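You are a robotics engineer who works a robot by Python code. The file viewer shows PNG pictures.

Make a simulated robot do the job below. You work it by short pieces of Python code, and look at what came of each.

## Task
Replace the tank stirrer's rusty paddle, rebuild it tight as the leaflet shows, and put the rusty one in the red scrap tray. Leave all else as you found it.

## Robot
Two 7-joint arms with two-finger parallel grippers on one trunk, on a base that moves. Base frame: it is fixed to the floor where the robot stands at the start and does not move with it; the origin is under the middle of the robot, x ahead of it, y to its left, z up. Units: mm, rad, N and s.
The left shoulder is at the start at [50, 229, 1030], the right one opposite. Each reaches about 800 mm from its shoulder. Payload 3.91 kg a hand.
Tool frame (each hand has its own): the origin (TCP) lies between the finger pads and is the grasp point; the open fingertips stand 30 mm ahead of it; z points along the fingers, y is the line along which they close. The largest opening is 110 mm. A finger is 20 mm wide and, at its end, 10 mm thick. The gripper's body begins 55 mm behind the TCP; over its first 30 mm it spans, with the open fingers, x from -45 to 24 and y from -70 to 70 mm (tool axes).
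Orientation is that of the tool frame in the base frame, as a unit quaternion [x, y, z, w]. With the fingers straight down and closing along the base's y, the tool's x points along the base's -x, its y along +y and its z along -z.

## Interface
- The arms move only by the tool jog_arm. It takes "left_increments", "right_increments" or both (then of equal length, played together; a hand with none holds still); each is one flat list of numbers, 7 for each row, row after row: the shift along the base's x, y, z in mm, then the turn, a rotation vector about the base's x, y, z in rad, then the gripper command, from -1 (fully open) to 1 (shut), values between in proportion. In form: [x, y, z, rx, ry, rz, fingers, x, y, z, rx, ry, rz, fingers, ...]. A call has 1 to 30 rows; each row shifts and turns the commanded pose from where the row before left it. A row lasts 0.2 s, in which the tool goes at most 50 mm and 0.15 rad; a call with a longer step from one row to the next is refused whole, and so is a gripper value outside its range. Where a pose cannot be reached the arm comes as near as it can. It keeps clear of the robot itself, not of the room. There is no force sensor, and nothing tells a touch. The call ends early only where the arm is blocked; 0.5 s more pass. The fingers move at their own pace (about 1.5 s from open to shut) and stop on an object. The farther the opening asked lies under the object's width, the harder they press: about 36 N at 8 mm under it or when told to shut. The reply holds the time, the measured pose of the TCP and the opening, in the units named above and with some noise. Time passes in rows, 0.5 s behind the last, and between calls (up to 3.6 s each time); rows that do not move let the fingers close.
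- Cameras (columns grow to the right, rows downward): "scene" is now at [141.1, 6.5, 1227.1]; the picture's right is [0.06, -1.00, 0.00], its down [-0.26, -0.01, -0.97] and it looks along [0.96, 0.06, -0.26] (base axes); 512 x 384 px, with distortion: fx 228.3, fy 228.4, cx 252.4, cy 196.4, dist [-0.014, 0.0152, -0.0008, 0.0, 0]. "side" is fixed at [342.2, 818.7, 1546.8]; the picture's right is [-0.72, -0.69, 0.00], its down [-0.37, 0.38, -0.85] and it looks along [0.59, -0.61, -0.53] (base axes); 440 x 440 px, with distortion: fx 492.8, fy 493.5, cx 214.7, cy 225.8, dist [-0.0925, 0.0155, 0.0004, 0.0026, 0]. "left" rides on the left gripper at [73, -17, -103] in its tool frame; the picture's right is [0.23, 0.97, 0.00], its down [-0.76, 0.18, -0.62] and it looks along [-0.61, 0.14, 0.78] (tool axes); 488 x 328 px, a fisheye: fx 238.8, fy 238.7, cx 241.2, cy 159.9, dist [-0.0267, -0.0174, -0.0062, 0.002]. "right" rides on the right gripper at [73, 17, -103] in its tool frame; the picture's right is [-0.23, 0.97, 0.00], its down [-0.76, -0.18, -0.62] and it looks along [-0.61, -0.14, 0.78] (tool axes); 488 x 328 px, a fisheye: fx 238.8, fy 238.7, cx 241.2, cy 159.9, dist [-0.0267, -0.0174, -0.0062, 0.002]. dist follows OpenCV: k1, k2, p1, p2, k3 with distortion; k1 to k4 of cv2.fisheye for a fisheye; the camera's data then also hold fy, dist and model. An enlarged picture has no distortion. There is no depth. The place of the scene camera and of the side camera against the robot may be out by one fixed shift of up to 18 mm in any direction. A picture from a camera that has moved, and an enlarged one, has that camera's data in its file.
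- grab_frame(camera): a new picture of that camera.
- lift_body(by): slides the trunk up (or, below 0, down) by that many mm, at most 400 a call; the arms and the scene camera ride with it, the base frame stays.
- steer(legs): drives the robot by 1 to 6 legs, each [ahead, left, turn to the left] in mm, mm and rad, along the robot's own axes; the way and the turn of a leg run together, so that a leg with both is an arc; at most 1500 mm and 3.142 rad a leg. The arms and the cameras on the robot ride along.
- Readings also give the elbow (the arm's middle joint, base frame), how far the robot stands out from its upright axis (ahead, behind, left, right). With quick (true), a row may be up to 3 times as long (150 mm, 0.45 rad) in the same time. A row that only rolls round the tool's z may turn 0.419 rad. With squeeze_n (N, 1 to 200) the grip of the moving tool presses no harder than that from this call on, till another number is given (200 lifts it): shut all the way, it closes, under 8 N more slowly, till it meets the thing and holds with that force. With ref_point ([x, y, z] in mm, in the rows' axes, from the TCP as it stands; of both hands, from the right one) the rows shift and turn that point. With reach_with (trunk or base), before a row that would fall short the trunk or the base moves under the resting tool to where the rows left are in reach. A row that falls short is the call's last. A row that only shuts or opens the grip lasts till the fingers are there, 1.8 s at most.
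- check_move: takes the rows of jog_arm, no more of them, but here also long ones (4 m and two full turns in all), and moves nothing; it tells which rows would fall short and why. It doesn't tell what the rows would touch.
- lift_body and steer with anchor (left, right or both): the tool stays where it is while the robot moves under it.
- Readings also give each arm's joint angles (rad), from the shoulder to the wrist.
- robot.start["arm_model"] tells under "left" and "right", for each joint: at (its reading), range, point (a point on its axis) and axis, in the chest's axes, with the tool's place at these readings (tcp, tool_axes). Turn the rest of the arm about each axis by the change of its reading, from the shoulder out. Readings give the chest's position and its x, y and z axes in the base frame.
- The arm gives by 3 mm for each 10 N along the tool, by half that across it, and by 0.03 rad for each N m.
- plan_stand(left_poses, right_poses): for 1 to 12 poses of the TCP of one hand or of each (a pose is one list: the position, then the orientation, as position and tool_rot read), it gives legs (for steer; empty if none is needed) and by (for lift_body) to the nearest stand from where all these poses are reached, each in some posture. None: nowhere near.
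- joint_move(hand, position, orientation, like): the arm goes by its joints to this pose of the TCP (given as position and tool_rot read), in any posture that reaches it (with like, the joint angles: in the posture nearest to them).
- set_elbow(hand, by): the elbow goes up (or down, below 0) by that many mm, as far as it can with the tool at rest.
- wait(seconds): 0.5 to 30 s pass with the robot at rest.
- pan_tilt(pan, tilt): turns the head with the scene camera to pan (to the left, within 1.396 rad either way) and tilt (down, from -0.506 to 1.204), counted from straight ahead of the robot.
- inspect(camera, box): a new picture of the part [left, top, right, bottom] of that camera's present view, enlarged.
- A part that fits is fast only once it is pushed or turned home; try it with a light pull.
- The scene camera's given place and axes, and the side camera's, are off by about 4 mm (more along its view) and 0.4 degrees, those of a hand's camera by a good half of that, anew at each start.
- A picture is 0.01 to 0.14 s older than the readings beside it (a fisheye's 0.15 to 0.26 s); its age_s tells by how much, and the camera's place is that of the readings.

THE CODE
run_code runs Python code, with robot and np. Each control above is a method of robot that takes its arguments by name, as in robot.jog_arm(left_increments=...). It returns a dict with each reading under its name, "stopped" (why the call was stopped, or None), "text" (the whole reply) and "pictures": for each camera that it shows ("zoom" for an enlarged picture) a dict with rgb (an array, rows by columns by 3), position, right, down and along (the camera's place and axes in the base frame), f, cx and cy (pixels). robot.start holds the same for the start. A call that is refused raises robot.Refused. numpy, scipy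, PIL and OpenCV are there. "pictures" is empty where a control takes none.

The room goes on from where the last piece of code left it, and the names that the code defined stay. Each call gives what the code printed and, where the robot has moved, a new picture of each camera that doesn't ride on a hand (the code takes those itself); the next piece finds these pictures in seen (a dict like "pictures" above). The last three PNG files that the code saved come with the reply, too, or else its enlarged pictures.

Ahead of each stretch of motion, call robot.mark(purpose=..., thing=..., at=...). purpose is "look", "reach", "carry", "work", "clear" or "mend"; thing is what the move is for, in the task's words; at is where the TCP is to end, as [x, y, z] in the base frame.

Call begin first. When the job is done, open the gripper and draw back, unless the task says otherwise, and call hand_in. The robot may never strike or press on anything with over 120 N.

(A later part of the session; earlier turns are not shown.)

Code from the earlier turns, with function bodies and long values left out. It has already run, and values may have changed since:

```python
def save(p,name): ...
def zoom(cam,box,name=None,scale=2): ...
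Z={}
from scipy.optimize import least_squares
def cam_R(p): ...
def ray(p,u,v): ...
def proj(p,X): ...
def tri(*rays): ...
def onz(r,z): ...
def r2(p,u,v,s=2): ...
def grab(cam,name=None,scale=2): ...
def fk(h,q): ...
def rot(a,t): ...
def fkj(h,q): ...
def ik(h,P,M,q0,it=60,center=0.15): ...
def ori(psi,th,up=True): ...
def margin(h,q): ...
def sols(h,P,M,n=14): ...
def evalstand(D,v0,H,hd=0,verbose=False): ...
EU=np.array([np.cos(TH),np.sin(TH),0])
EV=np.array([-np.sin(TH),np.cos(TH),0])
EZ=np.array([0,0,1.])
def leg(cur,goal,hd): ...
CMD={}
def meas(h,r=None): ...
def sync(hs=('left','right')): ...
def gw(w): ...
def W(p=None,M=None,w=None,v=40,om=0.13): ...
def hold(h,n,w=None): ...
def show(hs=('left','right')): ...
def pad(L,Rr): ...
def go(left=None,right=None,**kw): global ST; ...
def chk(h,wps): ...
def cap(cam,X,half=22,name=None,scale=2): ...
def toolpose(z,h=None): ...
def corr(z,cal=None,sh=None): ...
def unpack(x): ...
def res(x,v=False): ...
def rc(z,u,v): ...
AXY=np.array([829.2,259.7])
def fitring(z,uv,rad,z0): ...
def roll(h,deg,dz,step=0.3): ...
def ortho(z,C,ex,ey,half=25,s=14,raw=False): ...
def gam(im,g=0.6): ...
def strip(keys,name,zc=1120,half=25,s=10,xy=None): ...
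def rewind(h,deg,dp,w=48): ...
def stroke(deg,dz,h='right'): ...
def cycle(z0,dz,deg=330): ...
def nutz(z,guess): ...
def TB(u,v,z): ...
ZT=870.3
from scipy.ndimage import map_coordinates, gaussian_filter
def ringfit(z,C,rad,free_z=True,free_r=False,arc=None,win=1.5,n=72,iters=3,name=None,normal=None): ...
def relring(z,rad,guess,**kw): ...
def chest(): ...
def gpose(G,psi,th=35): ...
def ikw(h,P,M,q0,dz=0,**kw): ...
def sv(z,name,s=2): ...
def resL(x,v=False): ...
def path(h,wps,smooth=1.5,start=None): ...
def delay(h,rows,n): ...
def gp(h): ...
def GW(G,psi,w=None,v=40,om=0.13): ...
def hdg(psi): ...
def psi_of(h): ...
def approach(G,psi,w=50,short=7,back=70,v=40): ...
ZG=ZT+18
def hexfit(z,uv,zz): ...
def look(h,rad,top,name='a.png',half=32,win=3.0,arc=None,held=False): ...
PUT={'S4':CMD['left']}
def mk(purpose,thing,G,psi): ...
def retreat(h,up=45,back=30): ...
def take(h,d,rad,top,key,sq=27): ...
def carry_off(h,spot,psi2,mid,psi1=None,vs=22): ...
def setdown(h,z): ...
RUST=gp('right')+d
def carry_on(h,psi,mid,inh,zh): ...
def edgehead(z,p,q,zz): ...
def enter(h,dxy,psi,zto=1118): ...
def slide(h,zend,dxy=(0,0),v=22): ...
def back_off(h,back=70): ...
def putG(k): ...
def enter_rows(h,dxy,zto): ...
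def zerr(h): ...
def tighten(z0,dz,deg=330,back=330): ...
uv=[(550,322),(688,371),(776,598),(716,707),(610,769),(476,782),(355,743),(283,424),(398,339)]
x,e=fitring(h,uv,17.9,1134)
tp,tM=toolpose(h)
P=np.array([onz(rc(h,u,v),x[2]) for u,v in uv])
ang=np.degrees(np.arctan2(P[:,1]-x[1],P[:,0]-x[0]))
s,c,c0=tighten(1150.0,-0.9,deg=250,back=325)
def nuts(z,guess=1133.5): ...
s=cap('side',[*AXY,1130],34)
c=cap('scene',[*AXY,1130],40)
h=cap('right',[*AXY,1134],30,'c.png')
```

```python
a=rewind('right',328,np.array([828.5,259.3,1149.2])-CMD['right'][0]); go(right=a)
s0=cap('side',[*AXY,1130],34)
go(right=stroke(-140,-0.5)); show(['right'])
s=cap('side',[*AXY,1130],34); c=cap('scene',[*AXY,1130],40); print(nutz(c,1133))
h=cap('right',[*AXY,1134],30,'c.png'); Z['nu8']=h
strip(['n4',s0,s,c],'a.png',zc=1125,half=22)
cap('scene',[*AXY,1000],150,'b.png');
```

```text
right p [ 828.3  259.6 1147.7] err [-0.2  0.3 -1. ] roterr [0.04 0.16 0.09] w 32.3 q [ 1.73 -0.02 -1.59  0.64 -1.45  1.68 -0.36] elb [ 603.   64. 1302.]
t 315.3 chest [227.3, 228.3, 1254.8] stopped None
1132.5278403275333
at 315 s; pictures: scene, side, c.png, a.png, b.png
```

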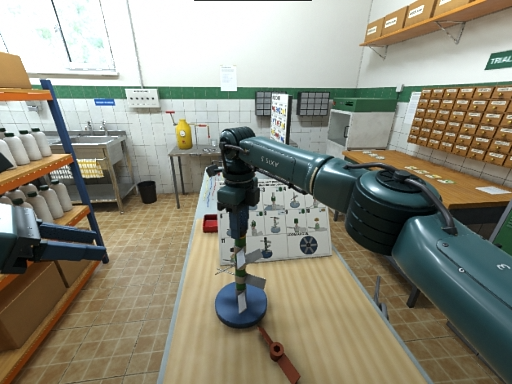

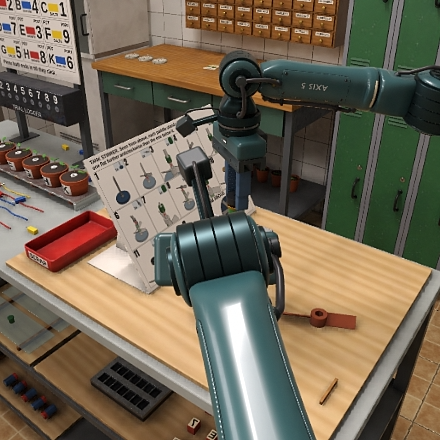

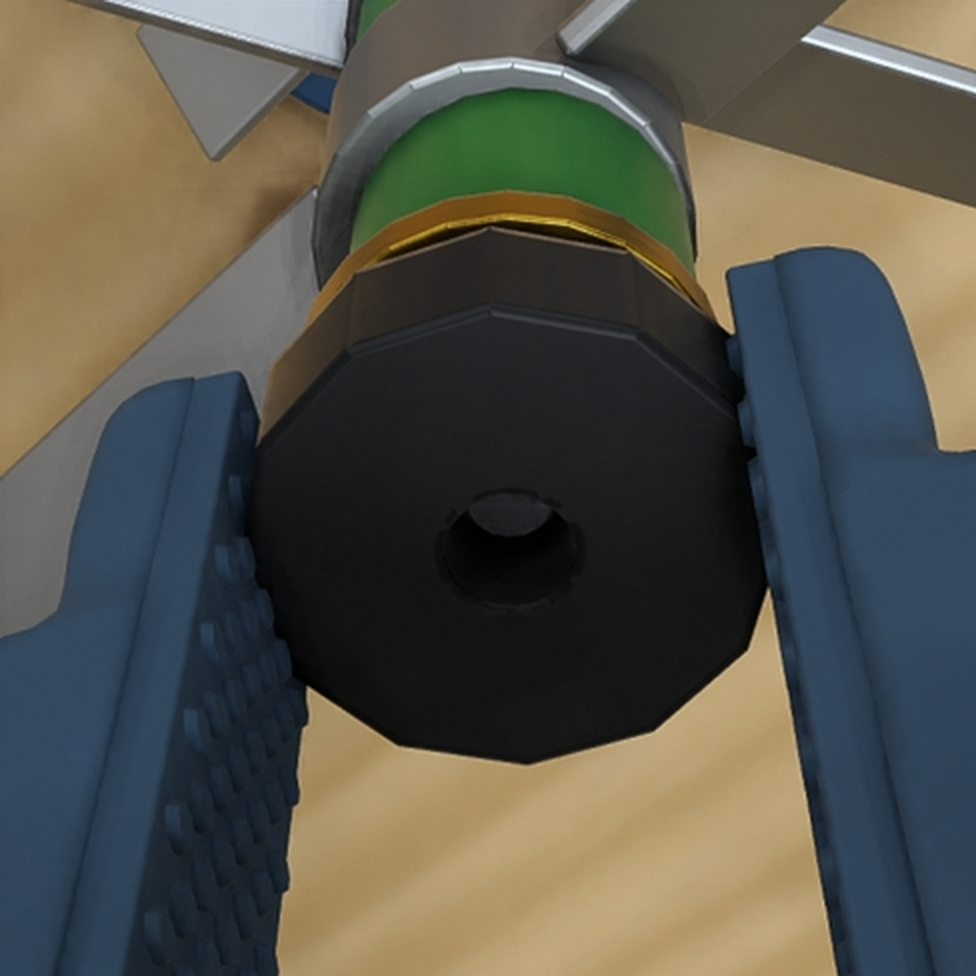

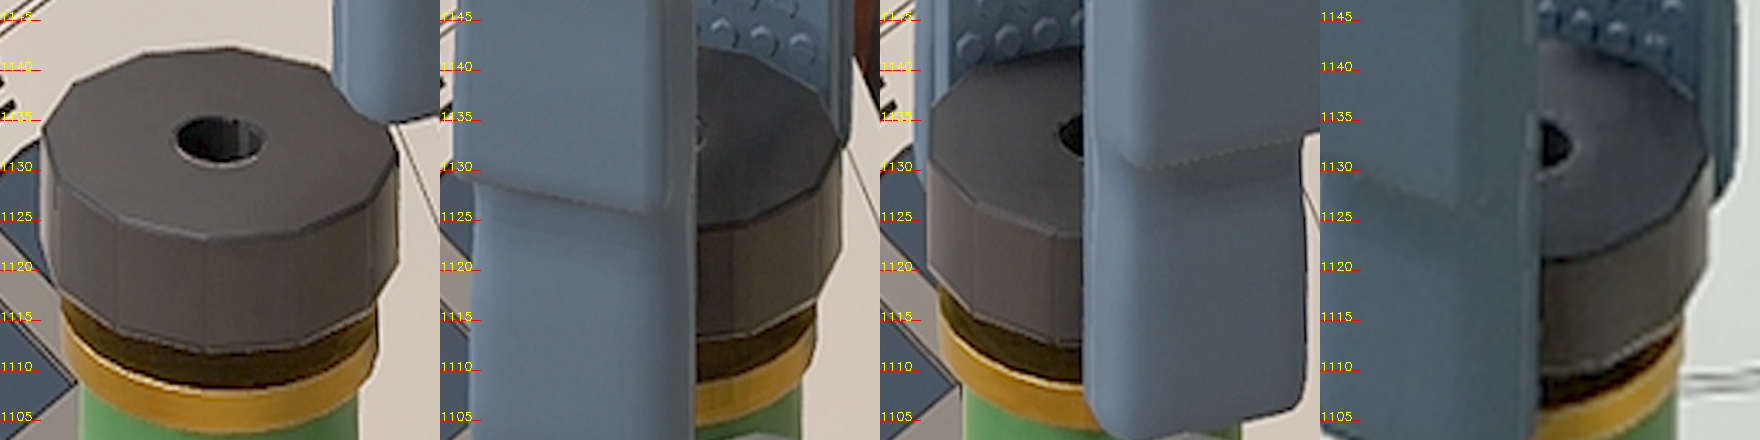

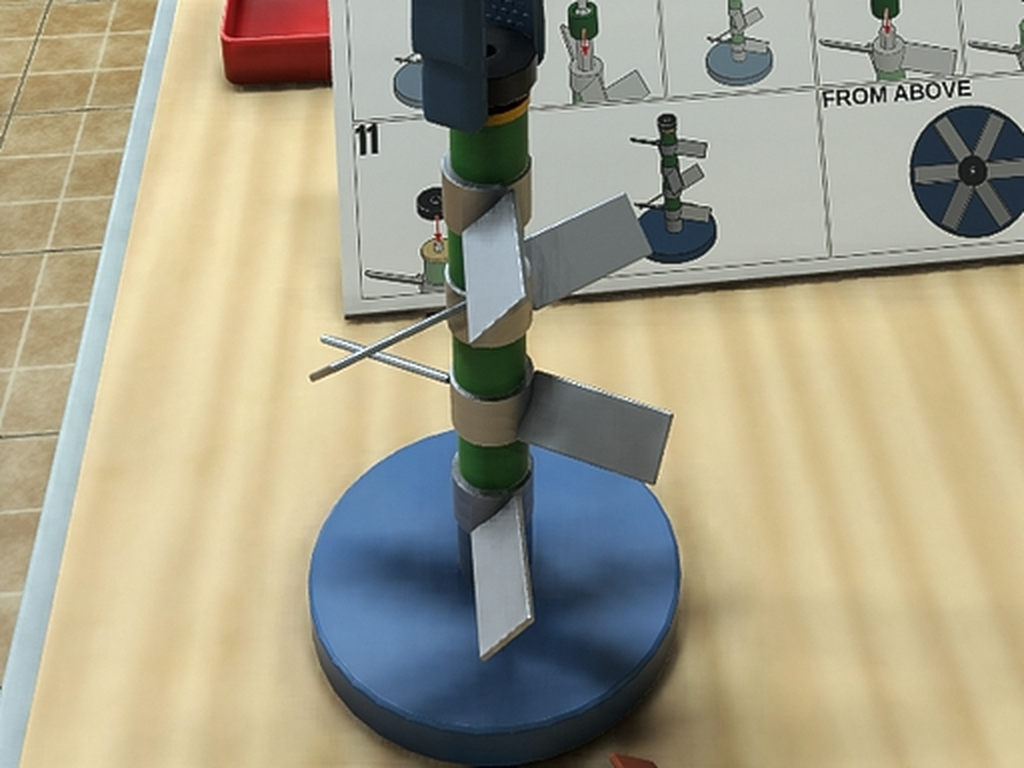

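```python
def vang(h,zt=1133.):
    """angle (mod 30) of the nut's corners in a hand picture, from its outline"""
    tp,tM=toolpose(h); C=tp+[0,0,-16]
    im=gaussian_filter(np.sqrt(np.asarray(h['rgb']).astype(float)/255),(0.8,0.8,0)); cz=corr(h)
    a0=np.degrees(np.arctan2(-tM[1,0],-tM[0,0])); ang=np.radians(a0+np.linspace(-58,58,117)); t=np.linspace(14.5,21.5,141)
    D=np.c_[np.cos(ang),np.sin(ang),0*ang]; X=C+D[:,None,:]*t[None,:,None]; uv=proj(cz,X.reshape(-1,3))
    pr=map_coordinates(im.mean(2),[uv[:,1],uv[:,0]],order=1,mode='nearest').reshape(len(ang),-1)
    r=t[np.gradient(pr,axis=1).argmax(1)]
    def f(x):
        P=D[:,:2]*r[:,None]-x[:2]; a=np.degrees(np.arctan2(P[:,1],P[:,0])); d=np.radians((a-x[2])%30-15)
        return np.hypot(*P.T)*np.cos(d)-x[3]
    best=min((least_squares(f,[0,0,k,17.3],loss='cauchy',f_scale=0.08) for k in range(0,30,5)),key=lambda s:s.cost)
    cl=np.degrees(np.arctan2(tM[1,1],tM[0,1]))
    return round(best.x[2]%30,1), round(((best.x[2]+15-cl)+15)%30-15,1)
for k in ('nu2','nu5','nu6','nu7','nu8'): print(k,vang(Z[k]))
go(right=roll('right',-45,-0.15,0.2)); show(['right'])
s=cap('side',[*AXY,1130],34); c=cap('scene',[*AXY,1130],40); print(nutz(c,1133))
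h=cap('right',[*AXY,1134],30,'c.png'); Z['nu9']=h; print(vang(h))
strip(['n4',s,c],'a.png',zc=1125,half=22)
cap('scene',[*AXY,1000],150,'b.png');
```

```text
nu2 (np.float64(1.4), np.float64(-1.9))
nu5 (np.float64(7.5), np.float64(-4.8))
nu6 (np.float64(26.7), np.float64(-1.0))
nu7 (np.float64(10.7), np.float64(-1.0))
nu8 (np.float64(26.6), np.float64(6.6))
right p [ 828.   259.7 1147.6] err [-0.5   0.4  -0.95] roterr [ 0.25 -0.07  0.51] w 32.3 q [ 1.73 -0.01 -1.61  0.65 -1.44  1.67  0.42] elb [ 601.   63. 1304.]
t 316.6 chest [227.3, 228.3, 1254.7] stopped None
1132.3925986842105
(np.float64(12.0), np.float64(6.5))
at 317 s; pictures: scene, side, c.png, a.png, b.png
```

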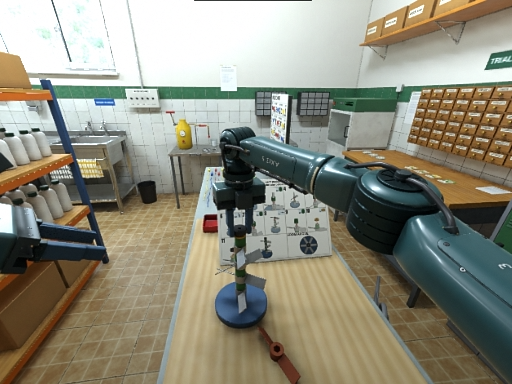

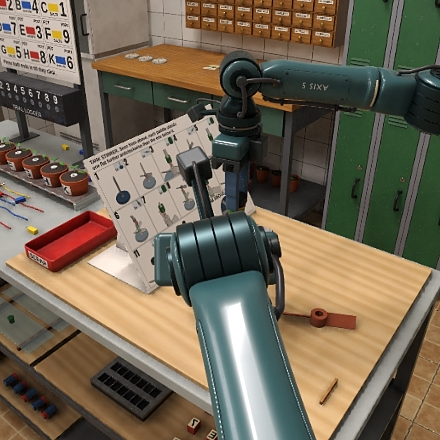

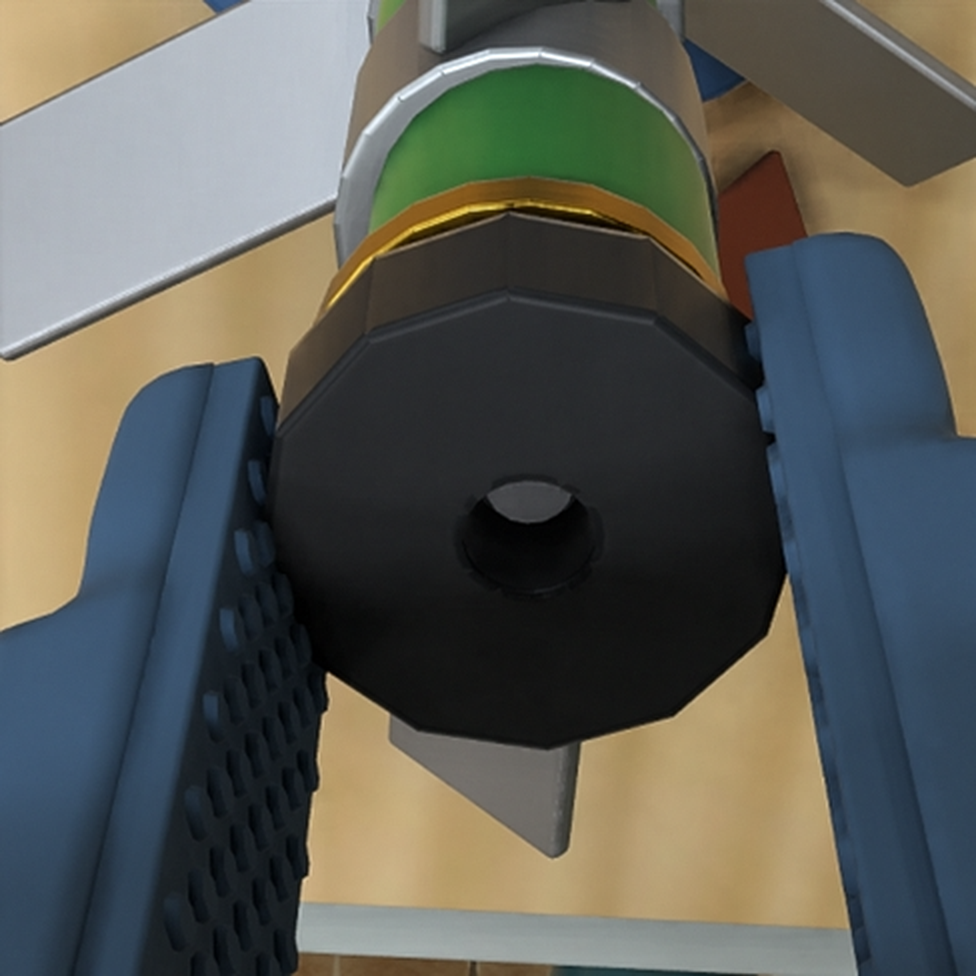

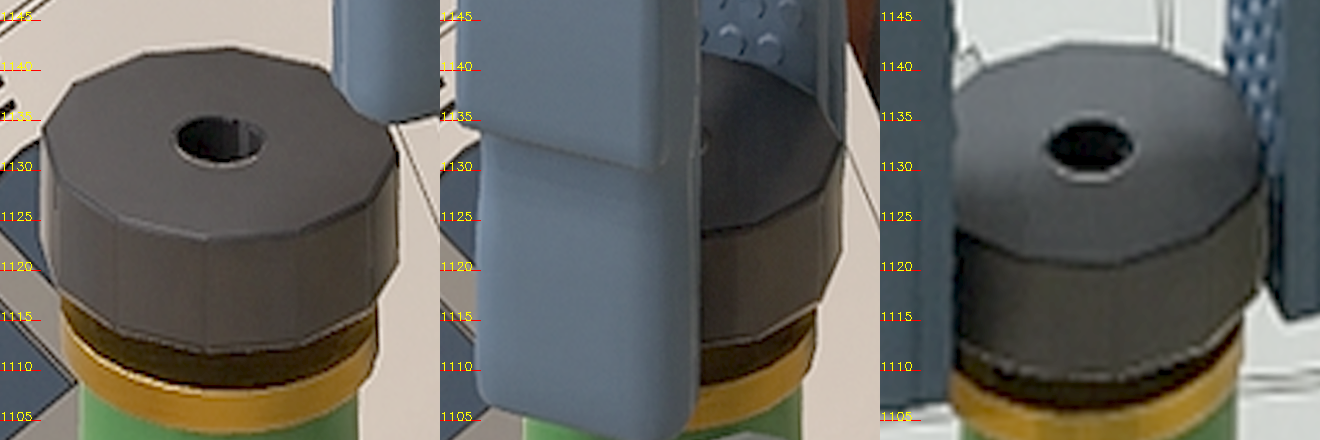

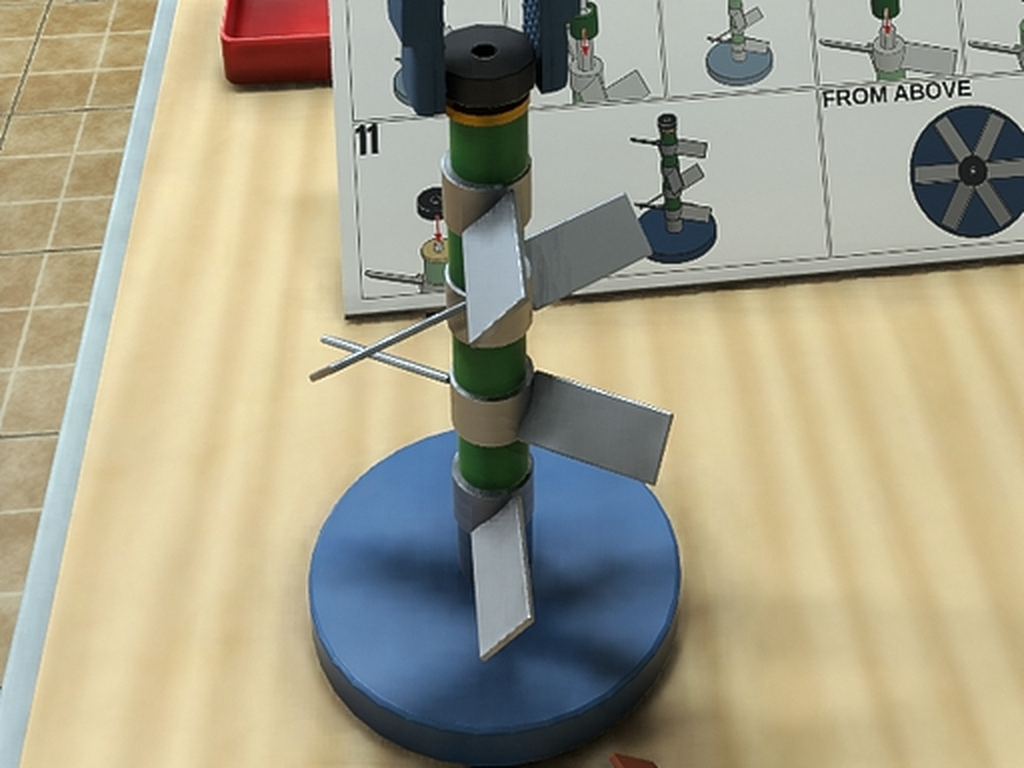

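```python
go(right=roll('right',-50,-0.15,0.2)); show(['right'])
s=cap('side',[*AXY,1130],34); c=cap('scene',[*AXY,1130],40); print(nutz(c,1133))
h=cap('right',[*AXY,1134],30,'c.png'); Z['nu10']=h; print(vang(h))
strip(['n4',s,c],'a.png',zc=1125,half=22)
cap('scene',[*AXY,1000],150,'b.png');
```

```text
right p [ 828.5  259.8 1146.4] err [-0.   0.5 -2. ] roterr [ 0.05 -0.25  1.65] w 32.3 q [ 1.76 -0.02 -1.68  0.65 -1.37  1.65  1.27] elb [ 598.   65. 1309.]
t 318.1 chest [225.4, 229.0, 1254.7] stopped None
1132.3400769477396
(np.float64(25.1), np.float64(8.5))
at 318 s; pictures: scene, side, c.png, a.png, b.png
```

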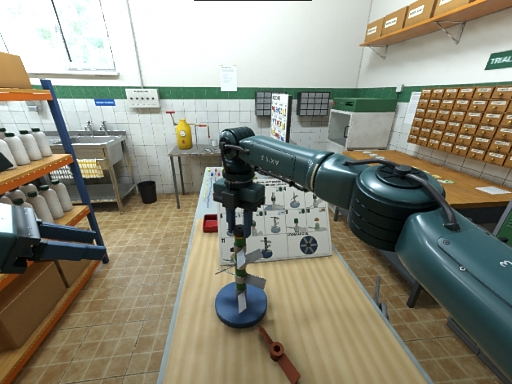

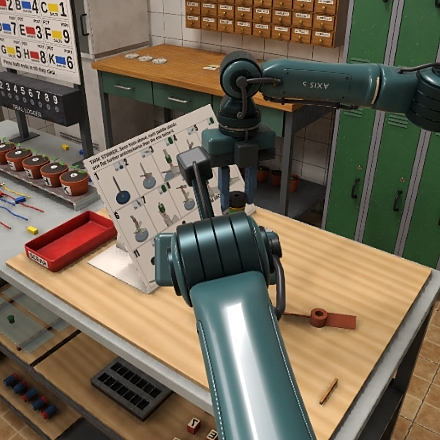

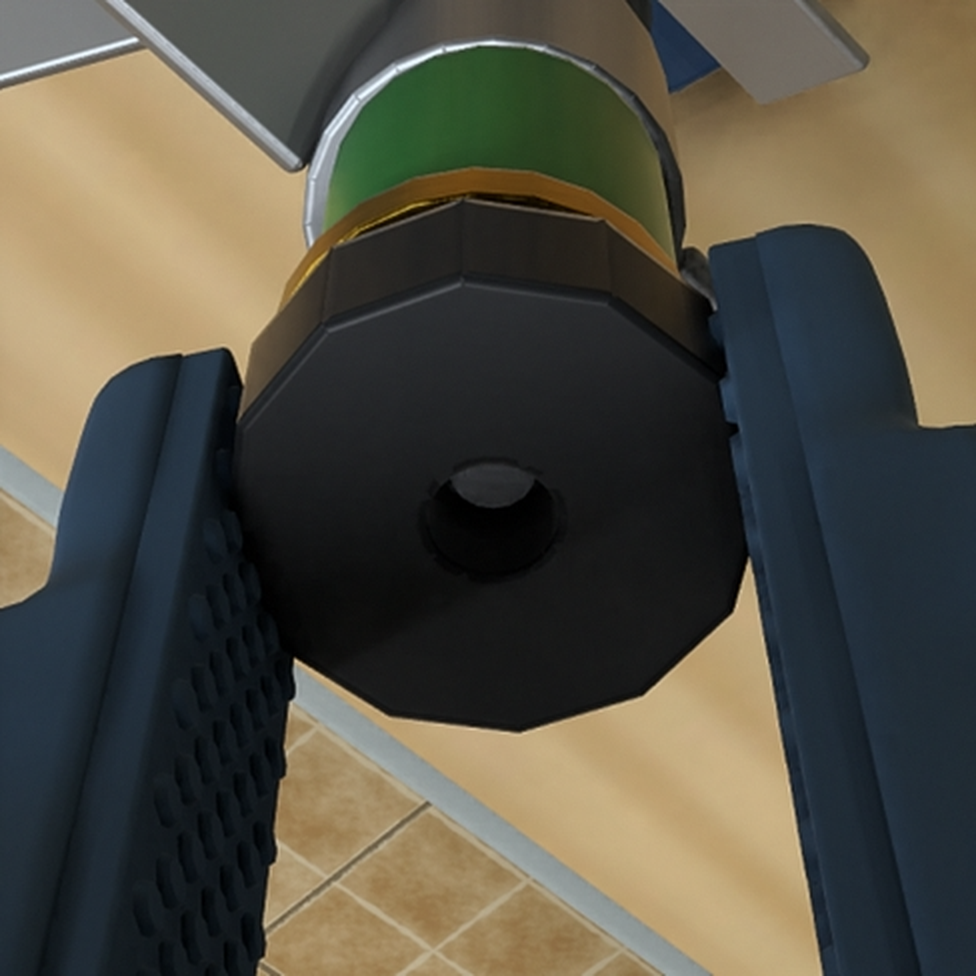

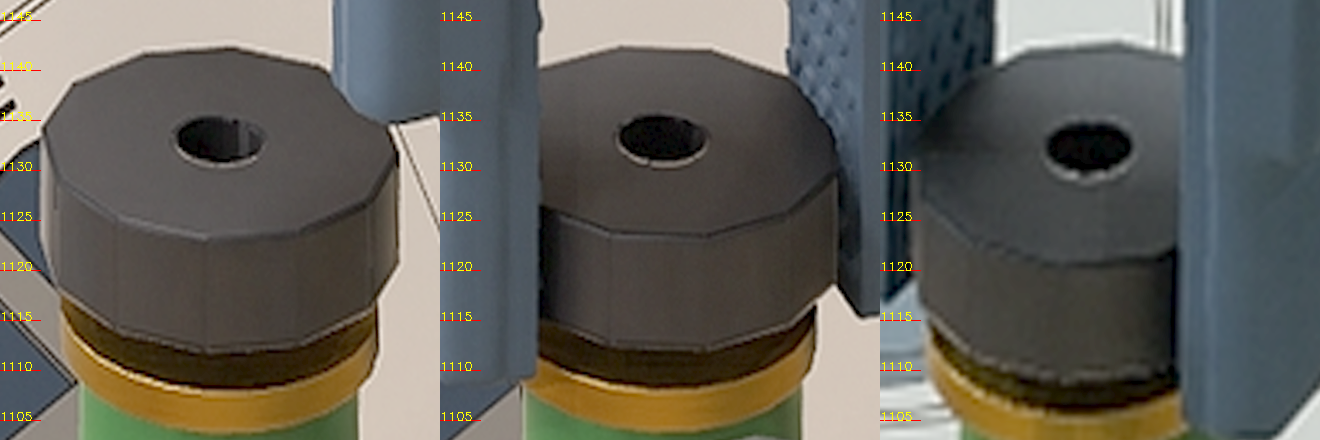

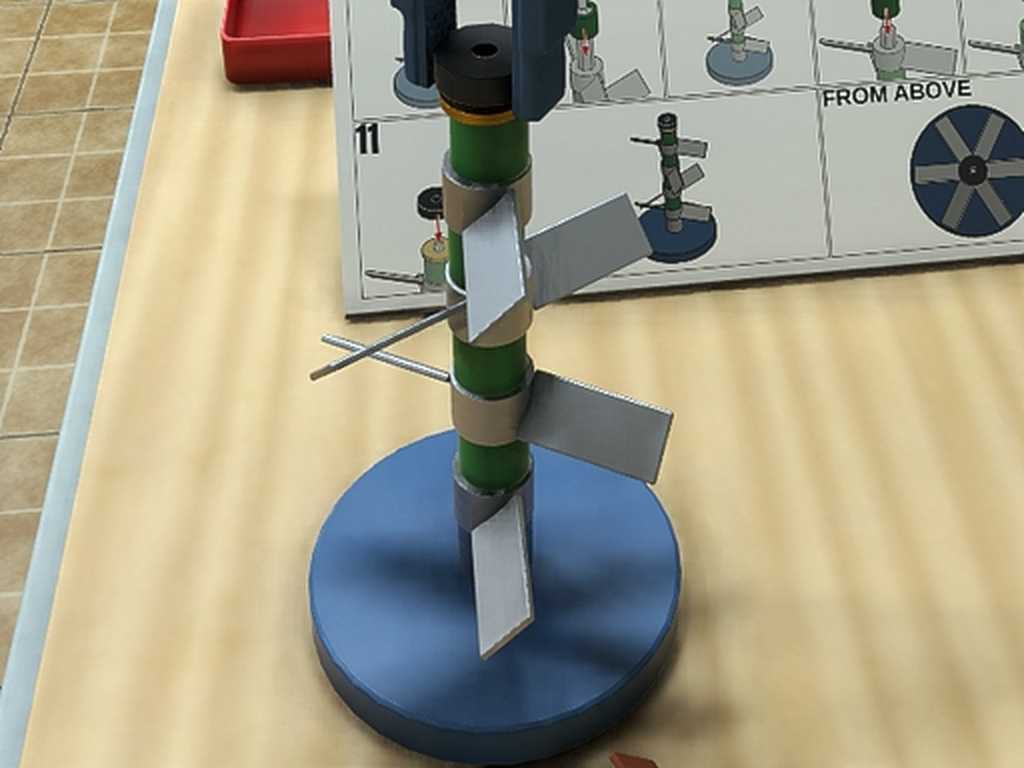

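```python
go(right=roll('right',-20,0,0.12)); show(['right'])
s=cap('side',[*AXY,1130],34); c=cap('scene',[*AXY,1130],40); print(nutz(c,1133))
h=cap('right',[*AXY,1134],30,'c.png'); Z['nu11']=h; print(vang(h))
strip(['n4',s,c],'a.png',zc=1125,half=22)
cap('scene',[*AXY,1000],150,'b.png');
```

```text
right p [ 828.4  260.2 1146.4] err [-0.1  0.9 -2. ] roterr [ 0.06 -0.15  2.2 ] w 32.6 q [ 1.76 -0.02 -1.69  0.66 -1.36  1.64  1.62] elb [ 601.   63. 1312.]
t 319.1 chest [225.7, 229.3, 1254.7] stopped None
1132.3317510969287
(np.float64(6.7), np.float64(9.7))
at 319 s; pictures: scene, side, c.png, a.png, b.png
```

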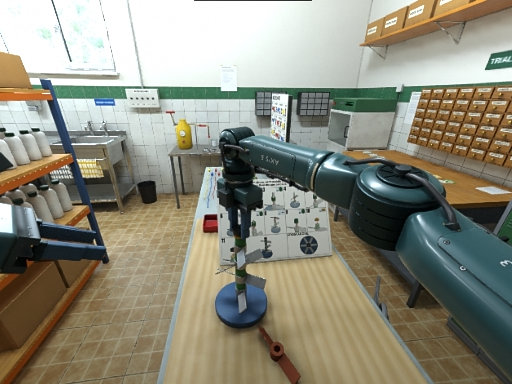

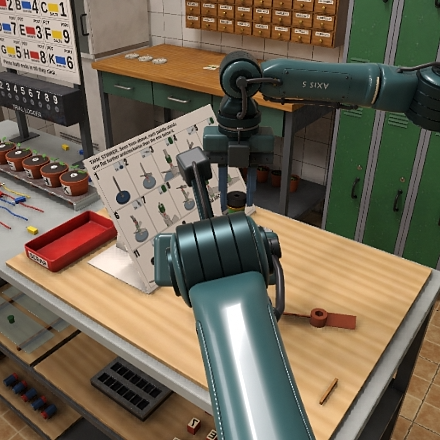

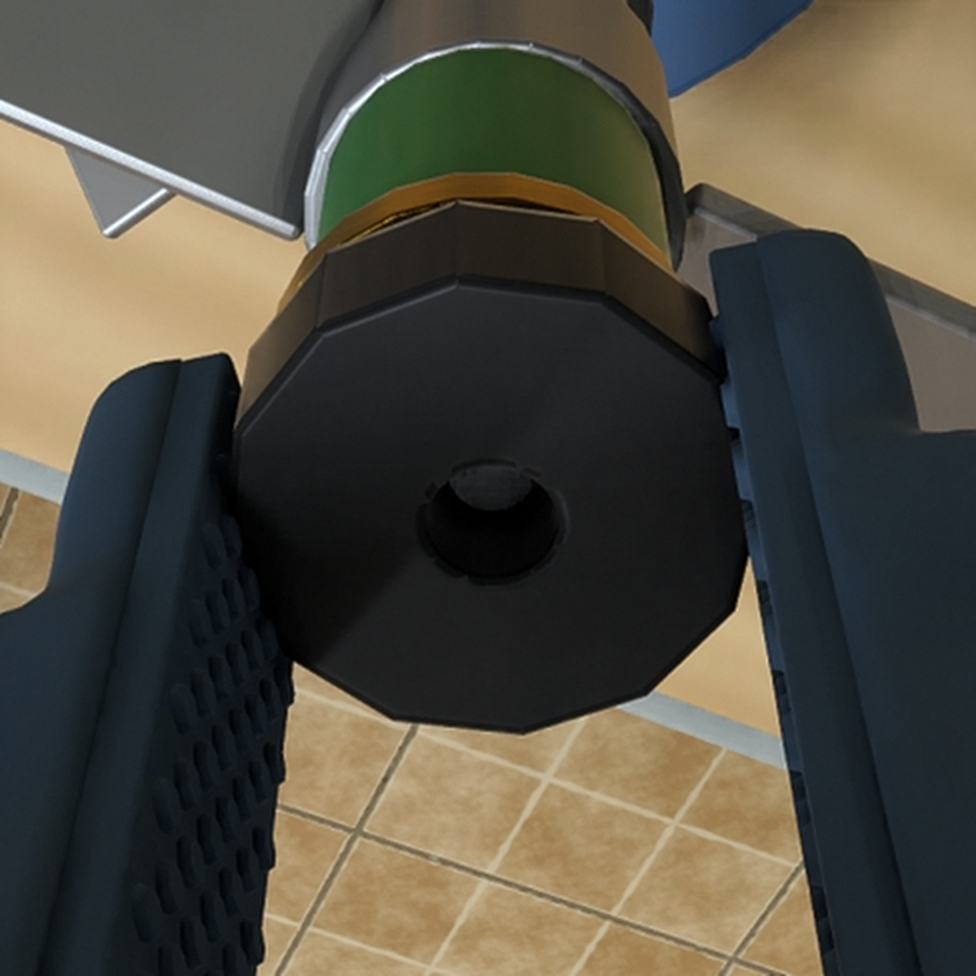

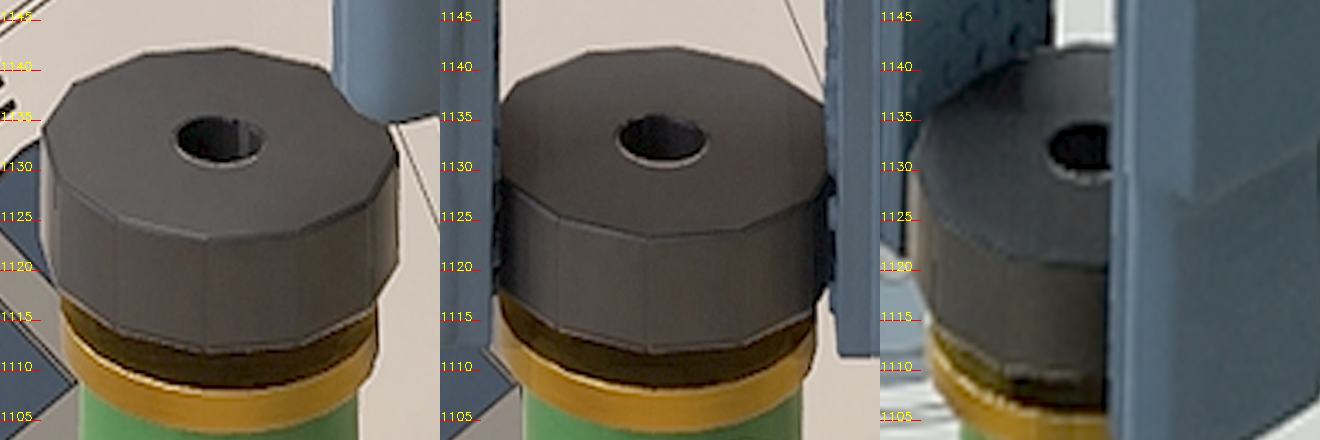

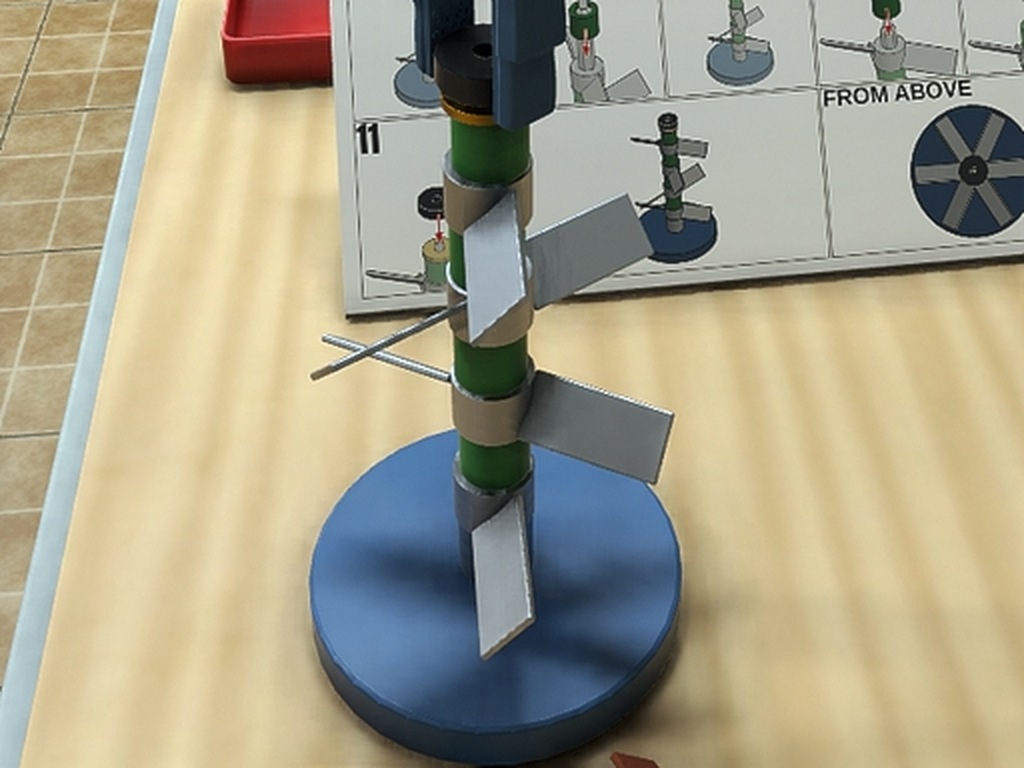

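```python
def prof(z,x0,x1):
    im=ortho(z,[*AXY,1120],cam_R(z)[:,0],EZ,28,20).astype(float); im=np.sqrt(im)
    return im[:,int((28+x0)*20):int((28+x1)*20)].mean(1)
s=cap('side',[*AXY,1125],34); Z['tight_side']=s
for (x0,x1) in ((-3,3),(-10,-5),(4,9)):
    A=prof(Z['n4'],x0,x1); B=prof(s,x0,x1)
    gA=np.linalg.norm(np.gradient(gaussian_filter(A,(2,0)),axis=0),axis=1); gB=np.linalg.norm(np.gradient(gaussian_filter(B,(2,0)),axis=0),axis=1)
    from scipy.signal import find_peaks
    for g in (gA,gB):
        pk,_=find_peaks(g,prominence=0.05); print((x0,x1),np.round(1148-pk/20,2))
```

```text
(-3, 3) [1142.85 1142.25 1141.6  1135.   1131.5  1130.9  1130.3  1129.85 1123.9  1123.25 1112.75 1112.25 1111.7  1111.35 1110.6  1109.95 1108.55 1108.15
 1107.5  1106.85 1104.35 1103.8 ]
(-3, 3) [1142.95 1142.35 1141.8  1135.05 1131.1  1130.35 1129.95 1123.85 1123.3  1122.85 1112.8  1112.45 1111.8  1110.5  1110.1  1109.5  1108.65 1108.25
 1107.45 1107.1  1105.55 1103.85 1101.1 ]
(-10, -5) [1142.45 1141.75 1140.95 1125.25 1123.95 1113.25 1111.55 1109.8  1109.4  1108.95 1108.3  1107.65 1105.3 ]
(-10, -5) [1142.6  1141.9  1141.1  1124.4  1123.85 1114.55 1113.4  1109.7  1109.35 1109.05 1108.4  1107.7  1105.1  1099.1 ]
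(4, 9) [1142.35 1141.4  1140.4  1123.8  1112.05 1111.7  1110.25 1108.5  1107.2  1104.15]
(4, 9) [1141.4  1133.85 1132.35 1131.6  1124.15 1123.6  1113.15 1112.8  1112.25 1111.7  1108.6  1104.25 1102.7  1102.25 1101.4 ]
at 319 s; pictures: 878_zoom.png
```

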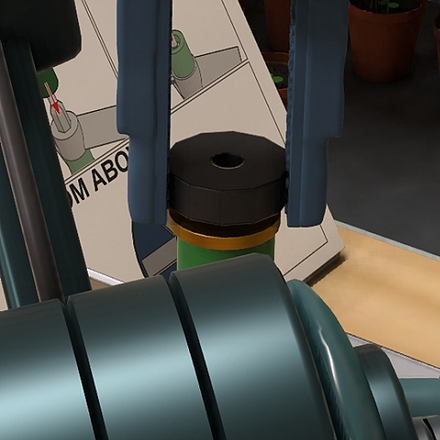

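```python
go(right=roll('right',-22,0,0.12)); show(['right'])
s=cap('side',[*AXY,1125],34); c=cap('scene',[*AXY,1130],40)
h=cap('right',[*AXY,1134],30,'c.png'); Z['nu12']=h; print(vang(h))
strip(['n4',s,c],'a.png',zc=1125,half=22)
cap('scene',[*AXY,1000],150,'b.png')
for z in (Z['n4'],s):
    g=np.linalg.norm(np.gradient(gaussian_filter(prof(z,-3,3),(2,0)),axis=0),axis=1); pk,_=find_peaks(g,prominence=0.12); print(np.round(1148-pk/20,2))
```

```text
right p [ 829.   259.8 1147.8] err [ 0.5  0.5 -0.6] roterr [-0.09  0.07  0.64] w 34.9 q [ 1.76 -0.02 -1.7   0.64 -1.35  1.64  2.02] elb [ 601.   65. 1311.]
t 320.5 chest [225.6, 228.8, 1254.8] stopped None
(np.float64(27.9), np.float64(-5.7))
[1142.85 1142.25 1141.6  1135.   1130.9  1130.3  1123.25 1112.25 1111.7  1111.35 1108.55 1108.15 1107.5  1106.85 1103.8 ]
[1142.9  1142.15 1141.6  1135.1  1131.1  1130.35 1123.65 1112.85 1112.45 1111.85 1111.45 1108.75 1108.25 1107.45 1107.1  1103.8  1101.9 ]
at 320 s; pictures: scene, side, c.png, a.png, b.png
```

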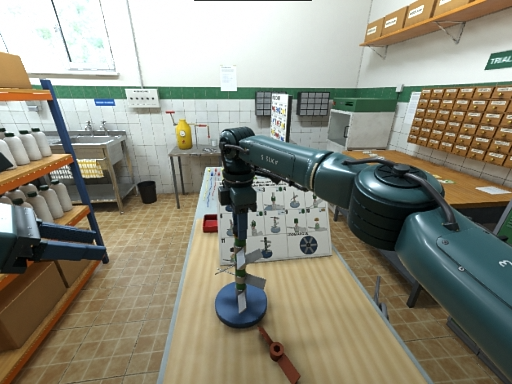

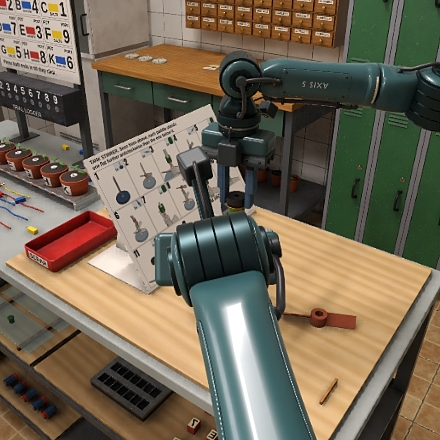

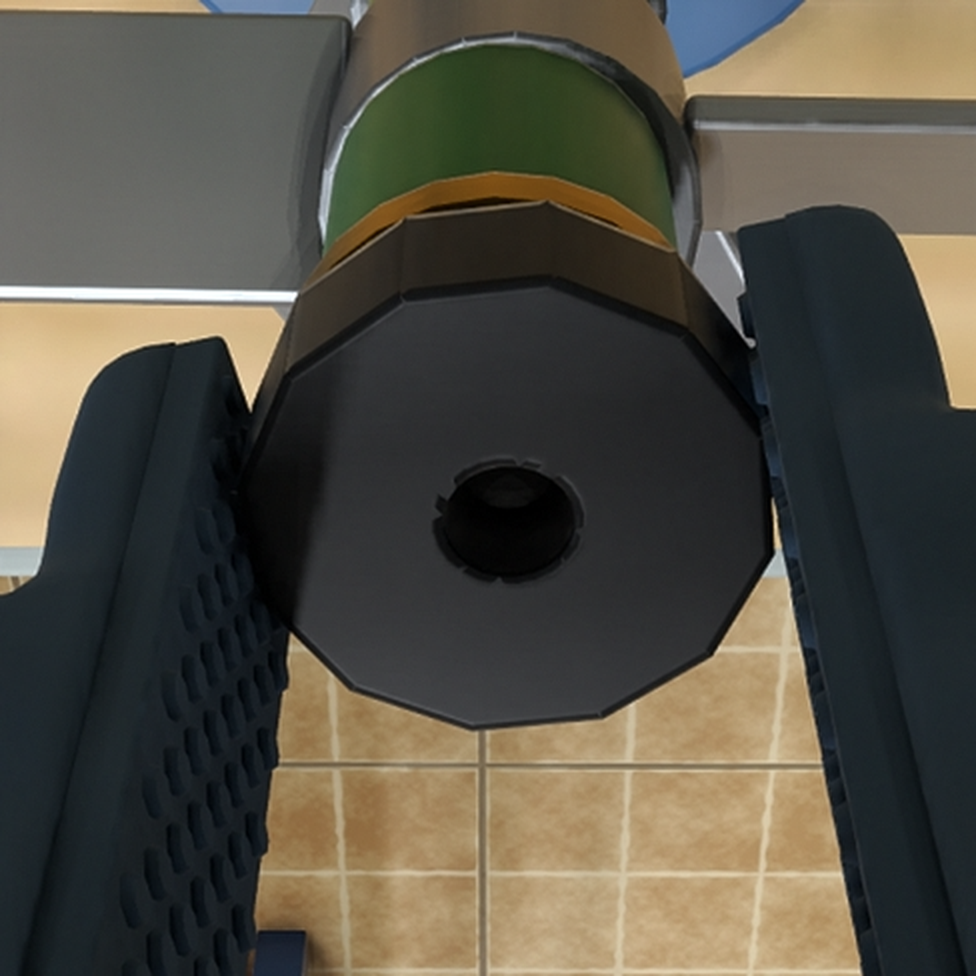

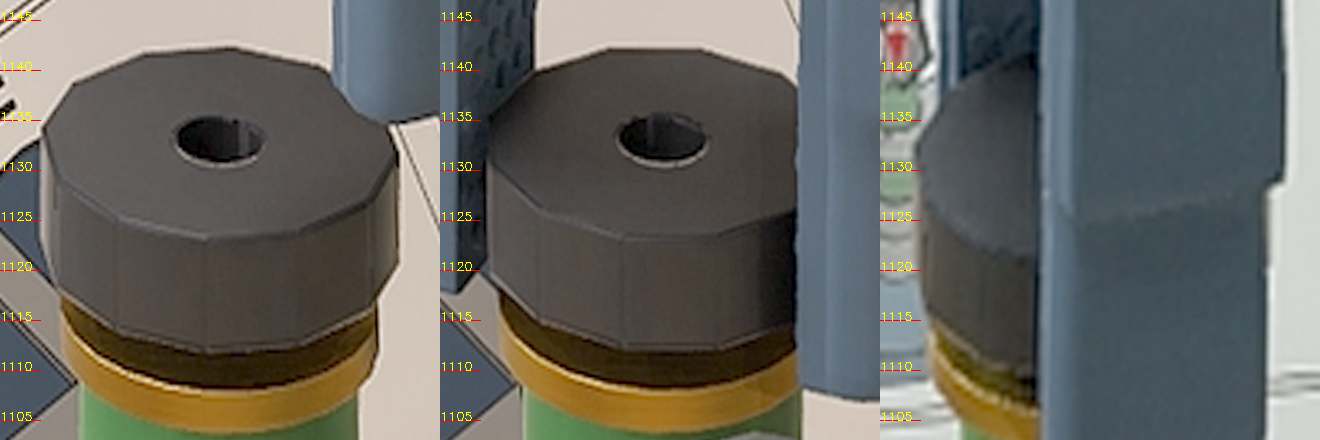

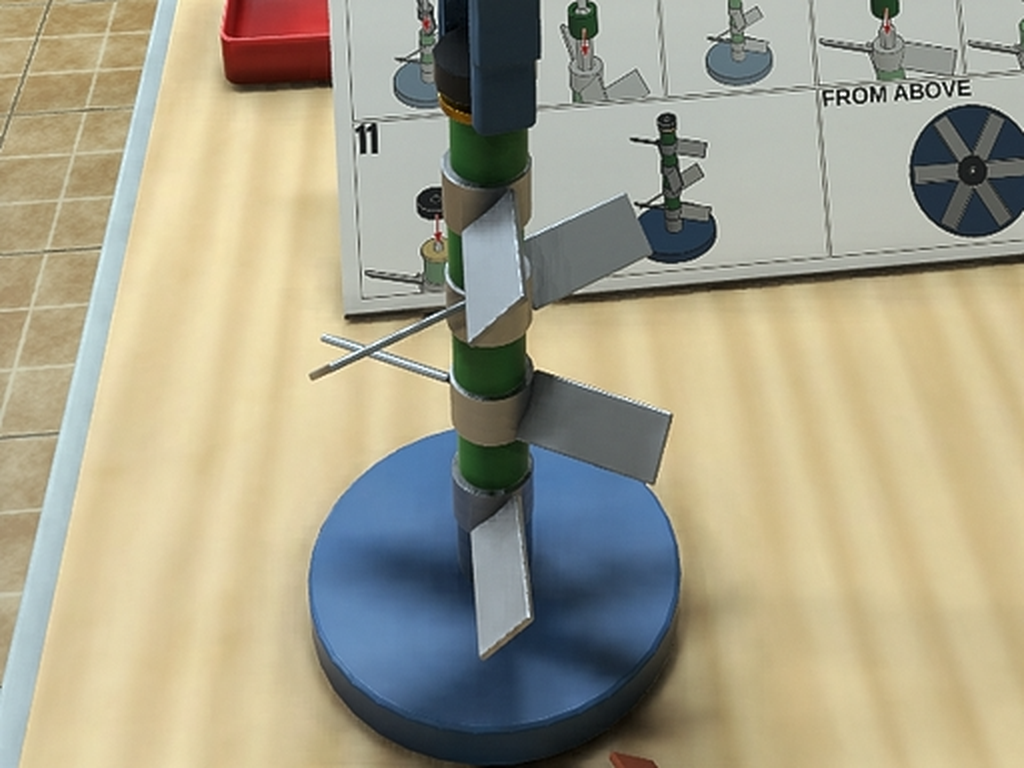

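```python
Z['t1']=zoom('side',[10,120,170,300],'a.png',2); Z['t1']['cam']='side'
Z['t2']=zoom('scene',[190,165,270,270],'b.png',2); Z['t2']['cam']='scene'
Z['t3']=cap('side',[691,171,885],90,'c.png')
print(RUST,PUT['R'],putG('R'),ZG,ZT)
```

```text
[690.66 170.66 891.11] (array([683.28, 155.9 , 901.77]), array([[ 0.27,  0.88,  0.38],
       [ 0.51, -0.47,  0.72],
       [ 0.82, -0.  , -0.57]])) [690.97 170.36 890.3 ] 888.3 870.3
at 320 s; pictures: a.png, b.png, c.png
```

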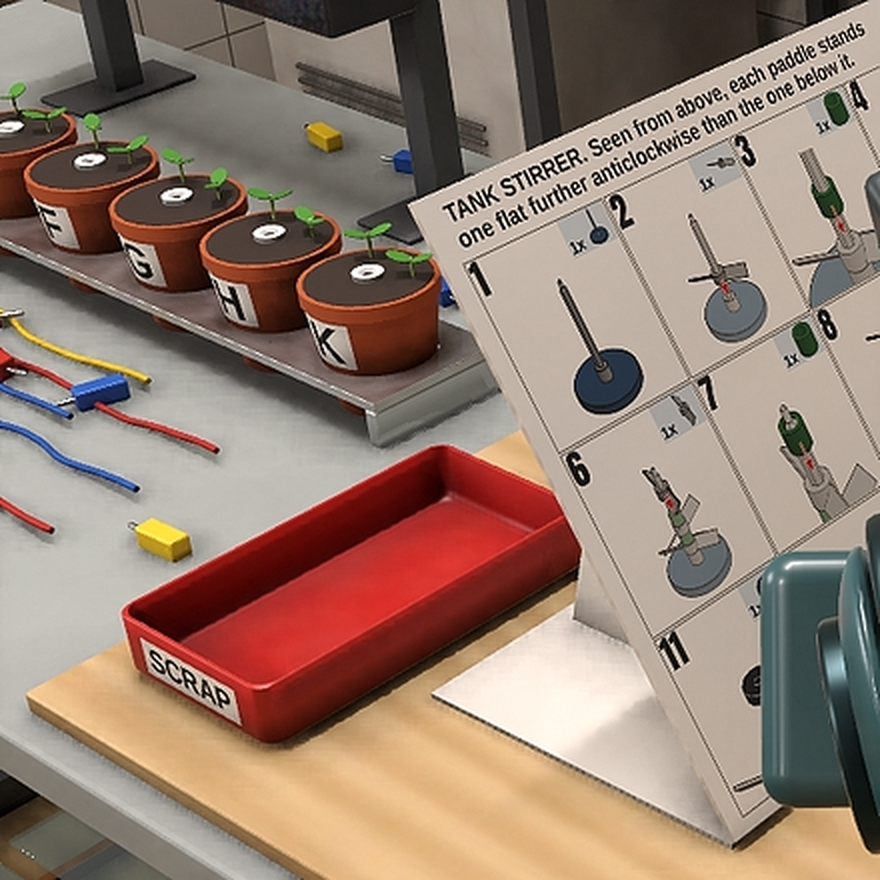

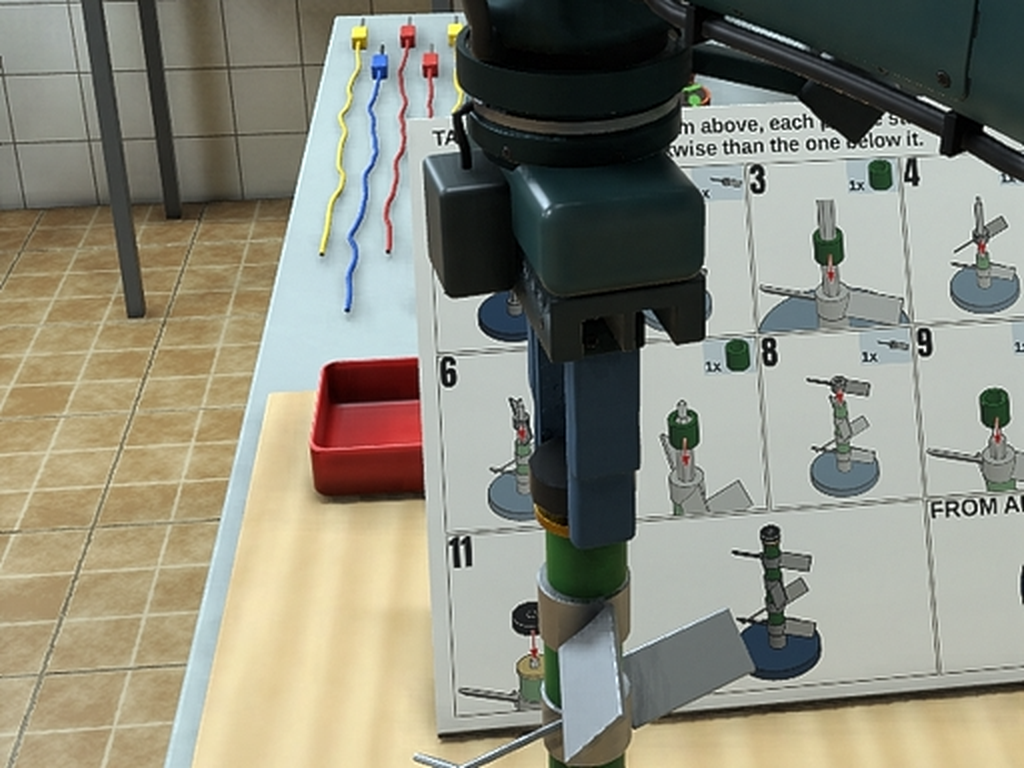

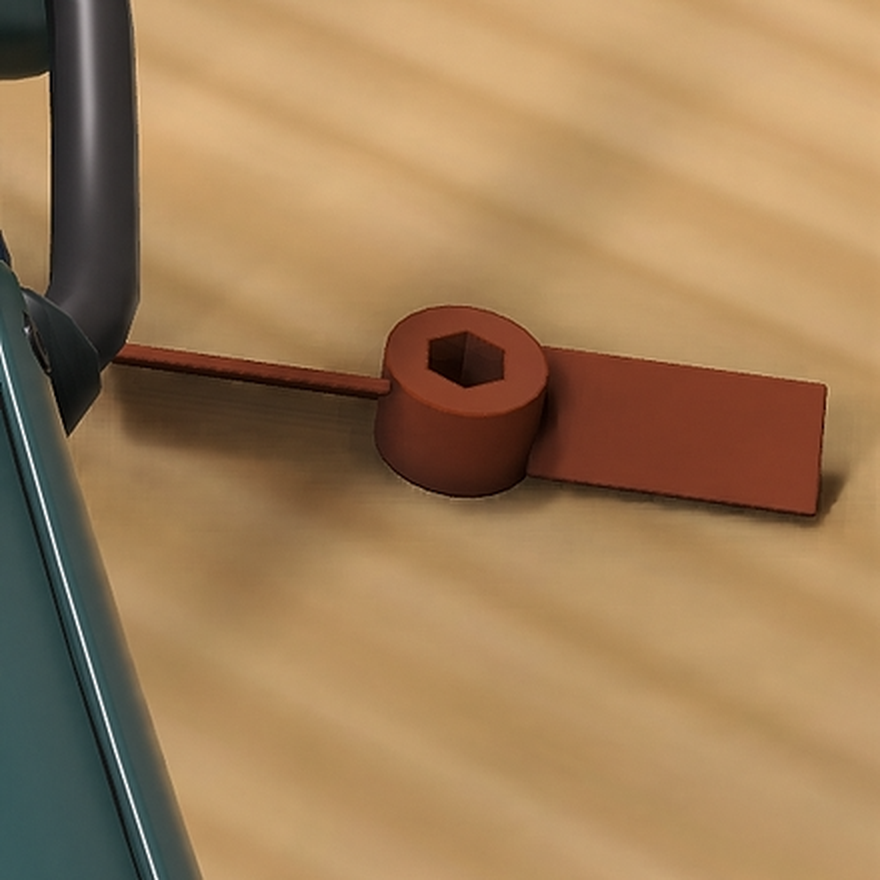

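```python
a,b,c=Z['t1'],Z['t2'],Z['t3']
def tb(X): d=np.array(X)-[*AXY,0]; return np.round([d@EU,d@EV,d[2]],1)
for nm,p1,p2 in [('leaf top left',(411,205),(408,120)),('leaf bottom left',(735,846),(440,735)),('board far left',(27,696),(269,394)),('tray rim near-left',(262,688),(314,449)),('tray rim far-left',(124,609),(326,362)),('tray bottom near-left',(270,743),(318,493))]:
    X,e=tri(rc(a,*p1),rc(b,*p2)); print(nm,X,e,tb(X))
for zr in (900,903,906):
    print(zr,[ (onz(rc(a,*p),zr).round(0)[:2],tb(onz(rc(a,*p),zr))[:2]) for p in [(262,691),(119,609),(441,443)]])
for nm,p in [('foot corner',(432,696)),('strut foot',(573,619)),('tray bottom',(270,743)),('leaf bl',(735,846))]:
    X=onz(rc(a,*p),871); print(nm,X,tb(X))
for zt in (894,896,898): print('hub top',onz(rc(c,466,359),zt))
print('blade low',onz(rc(c,817,515),873),onz(rc(c,528,475),873),'top',onz(rc(c,827,385),894),onz(rc(c,546,347),894))
print('board corners',tb([530,405,870]),tb([598,-147,870]))
```

```text
leaf top left [1136.77  363.66 1136.92] [0.2, 0.2] [ 317.9   66.1 1136.9]
leaf bottom left [989.43 343.94 875.18] [0.2, 0.2] [169.2  64.3 875.2]
board far left [1320.12  501.23  873.03] [0.7, 0.7] [516.5 180.5 873. ]
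tray rim near-left [1195.58  443.06  908.58] [0.1, 0.1] [385.8 137.8 908.6]
tray rim far-left [1296.89  455.47  910.49] [0.4, 0.4] [487.9 137.9 910.5]
tray bottom near-left [1198.07  444.04  876.53] [0.1, 0.1] [388.4 138.5 876.5]
900 [(array([1205.,  439.]), array([394.7, 132.9])), (array([1314.,  451.]), array([504.2, 131.7])), (array([1334.,  256.]), array([500.6, -64.4]))]
903 [(array([1201.,  441.]), array([390.9, 135.1])), (array([1309.,  453.]), array([499.9, 134. ])), (array([1329.,  259.]), array([496.3, -61.2]))]
906 [(array([1197.,  443.]), array([387.1, 137.3])), (array([1305.,  455.]), array([495.6, 136.2])), (array([1325.,  261.]), array([492., -58.]))]
foot corner [1181.69  369.04  871.  ] [363.1  66.  871. ]
strut foot [1184.95  284.63  871.  ] [356.2 -18.2 871. ]
tray bottom [1205.38  440.87  871.  ] [395.3 134.4 871. ]
leaf bl [993.25 341.07 871.  ] [172.7  61.  871. ]
hub top [690.46 172.22 894.  ]
hub top [689.4  174.22 896.  ]
hub top [688.33 176.22 898.  ]
blade low [626.56 141.88 873.  ] [673.92 171.24 873.  ] top [634.72 129.96 894.  ] [680.86 158.4  894.  ]
board corners [-279.5  180.4  870. ] [-278.6 -375.8  870. ]
at 320 s; pictures: none, as the robot has not moved
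```

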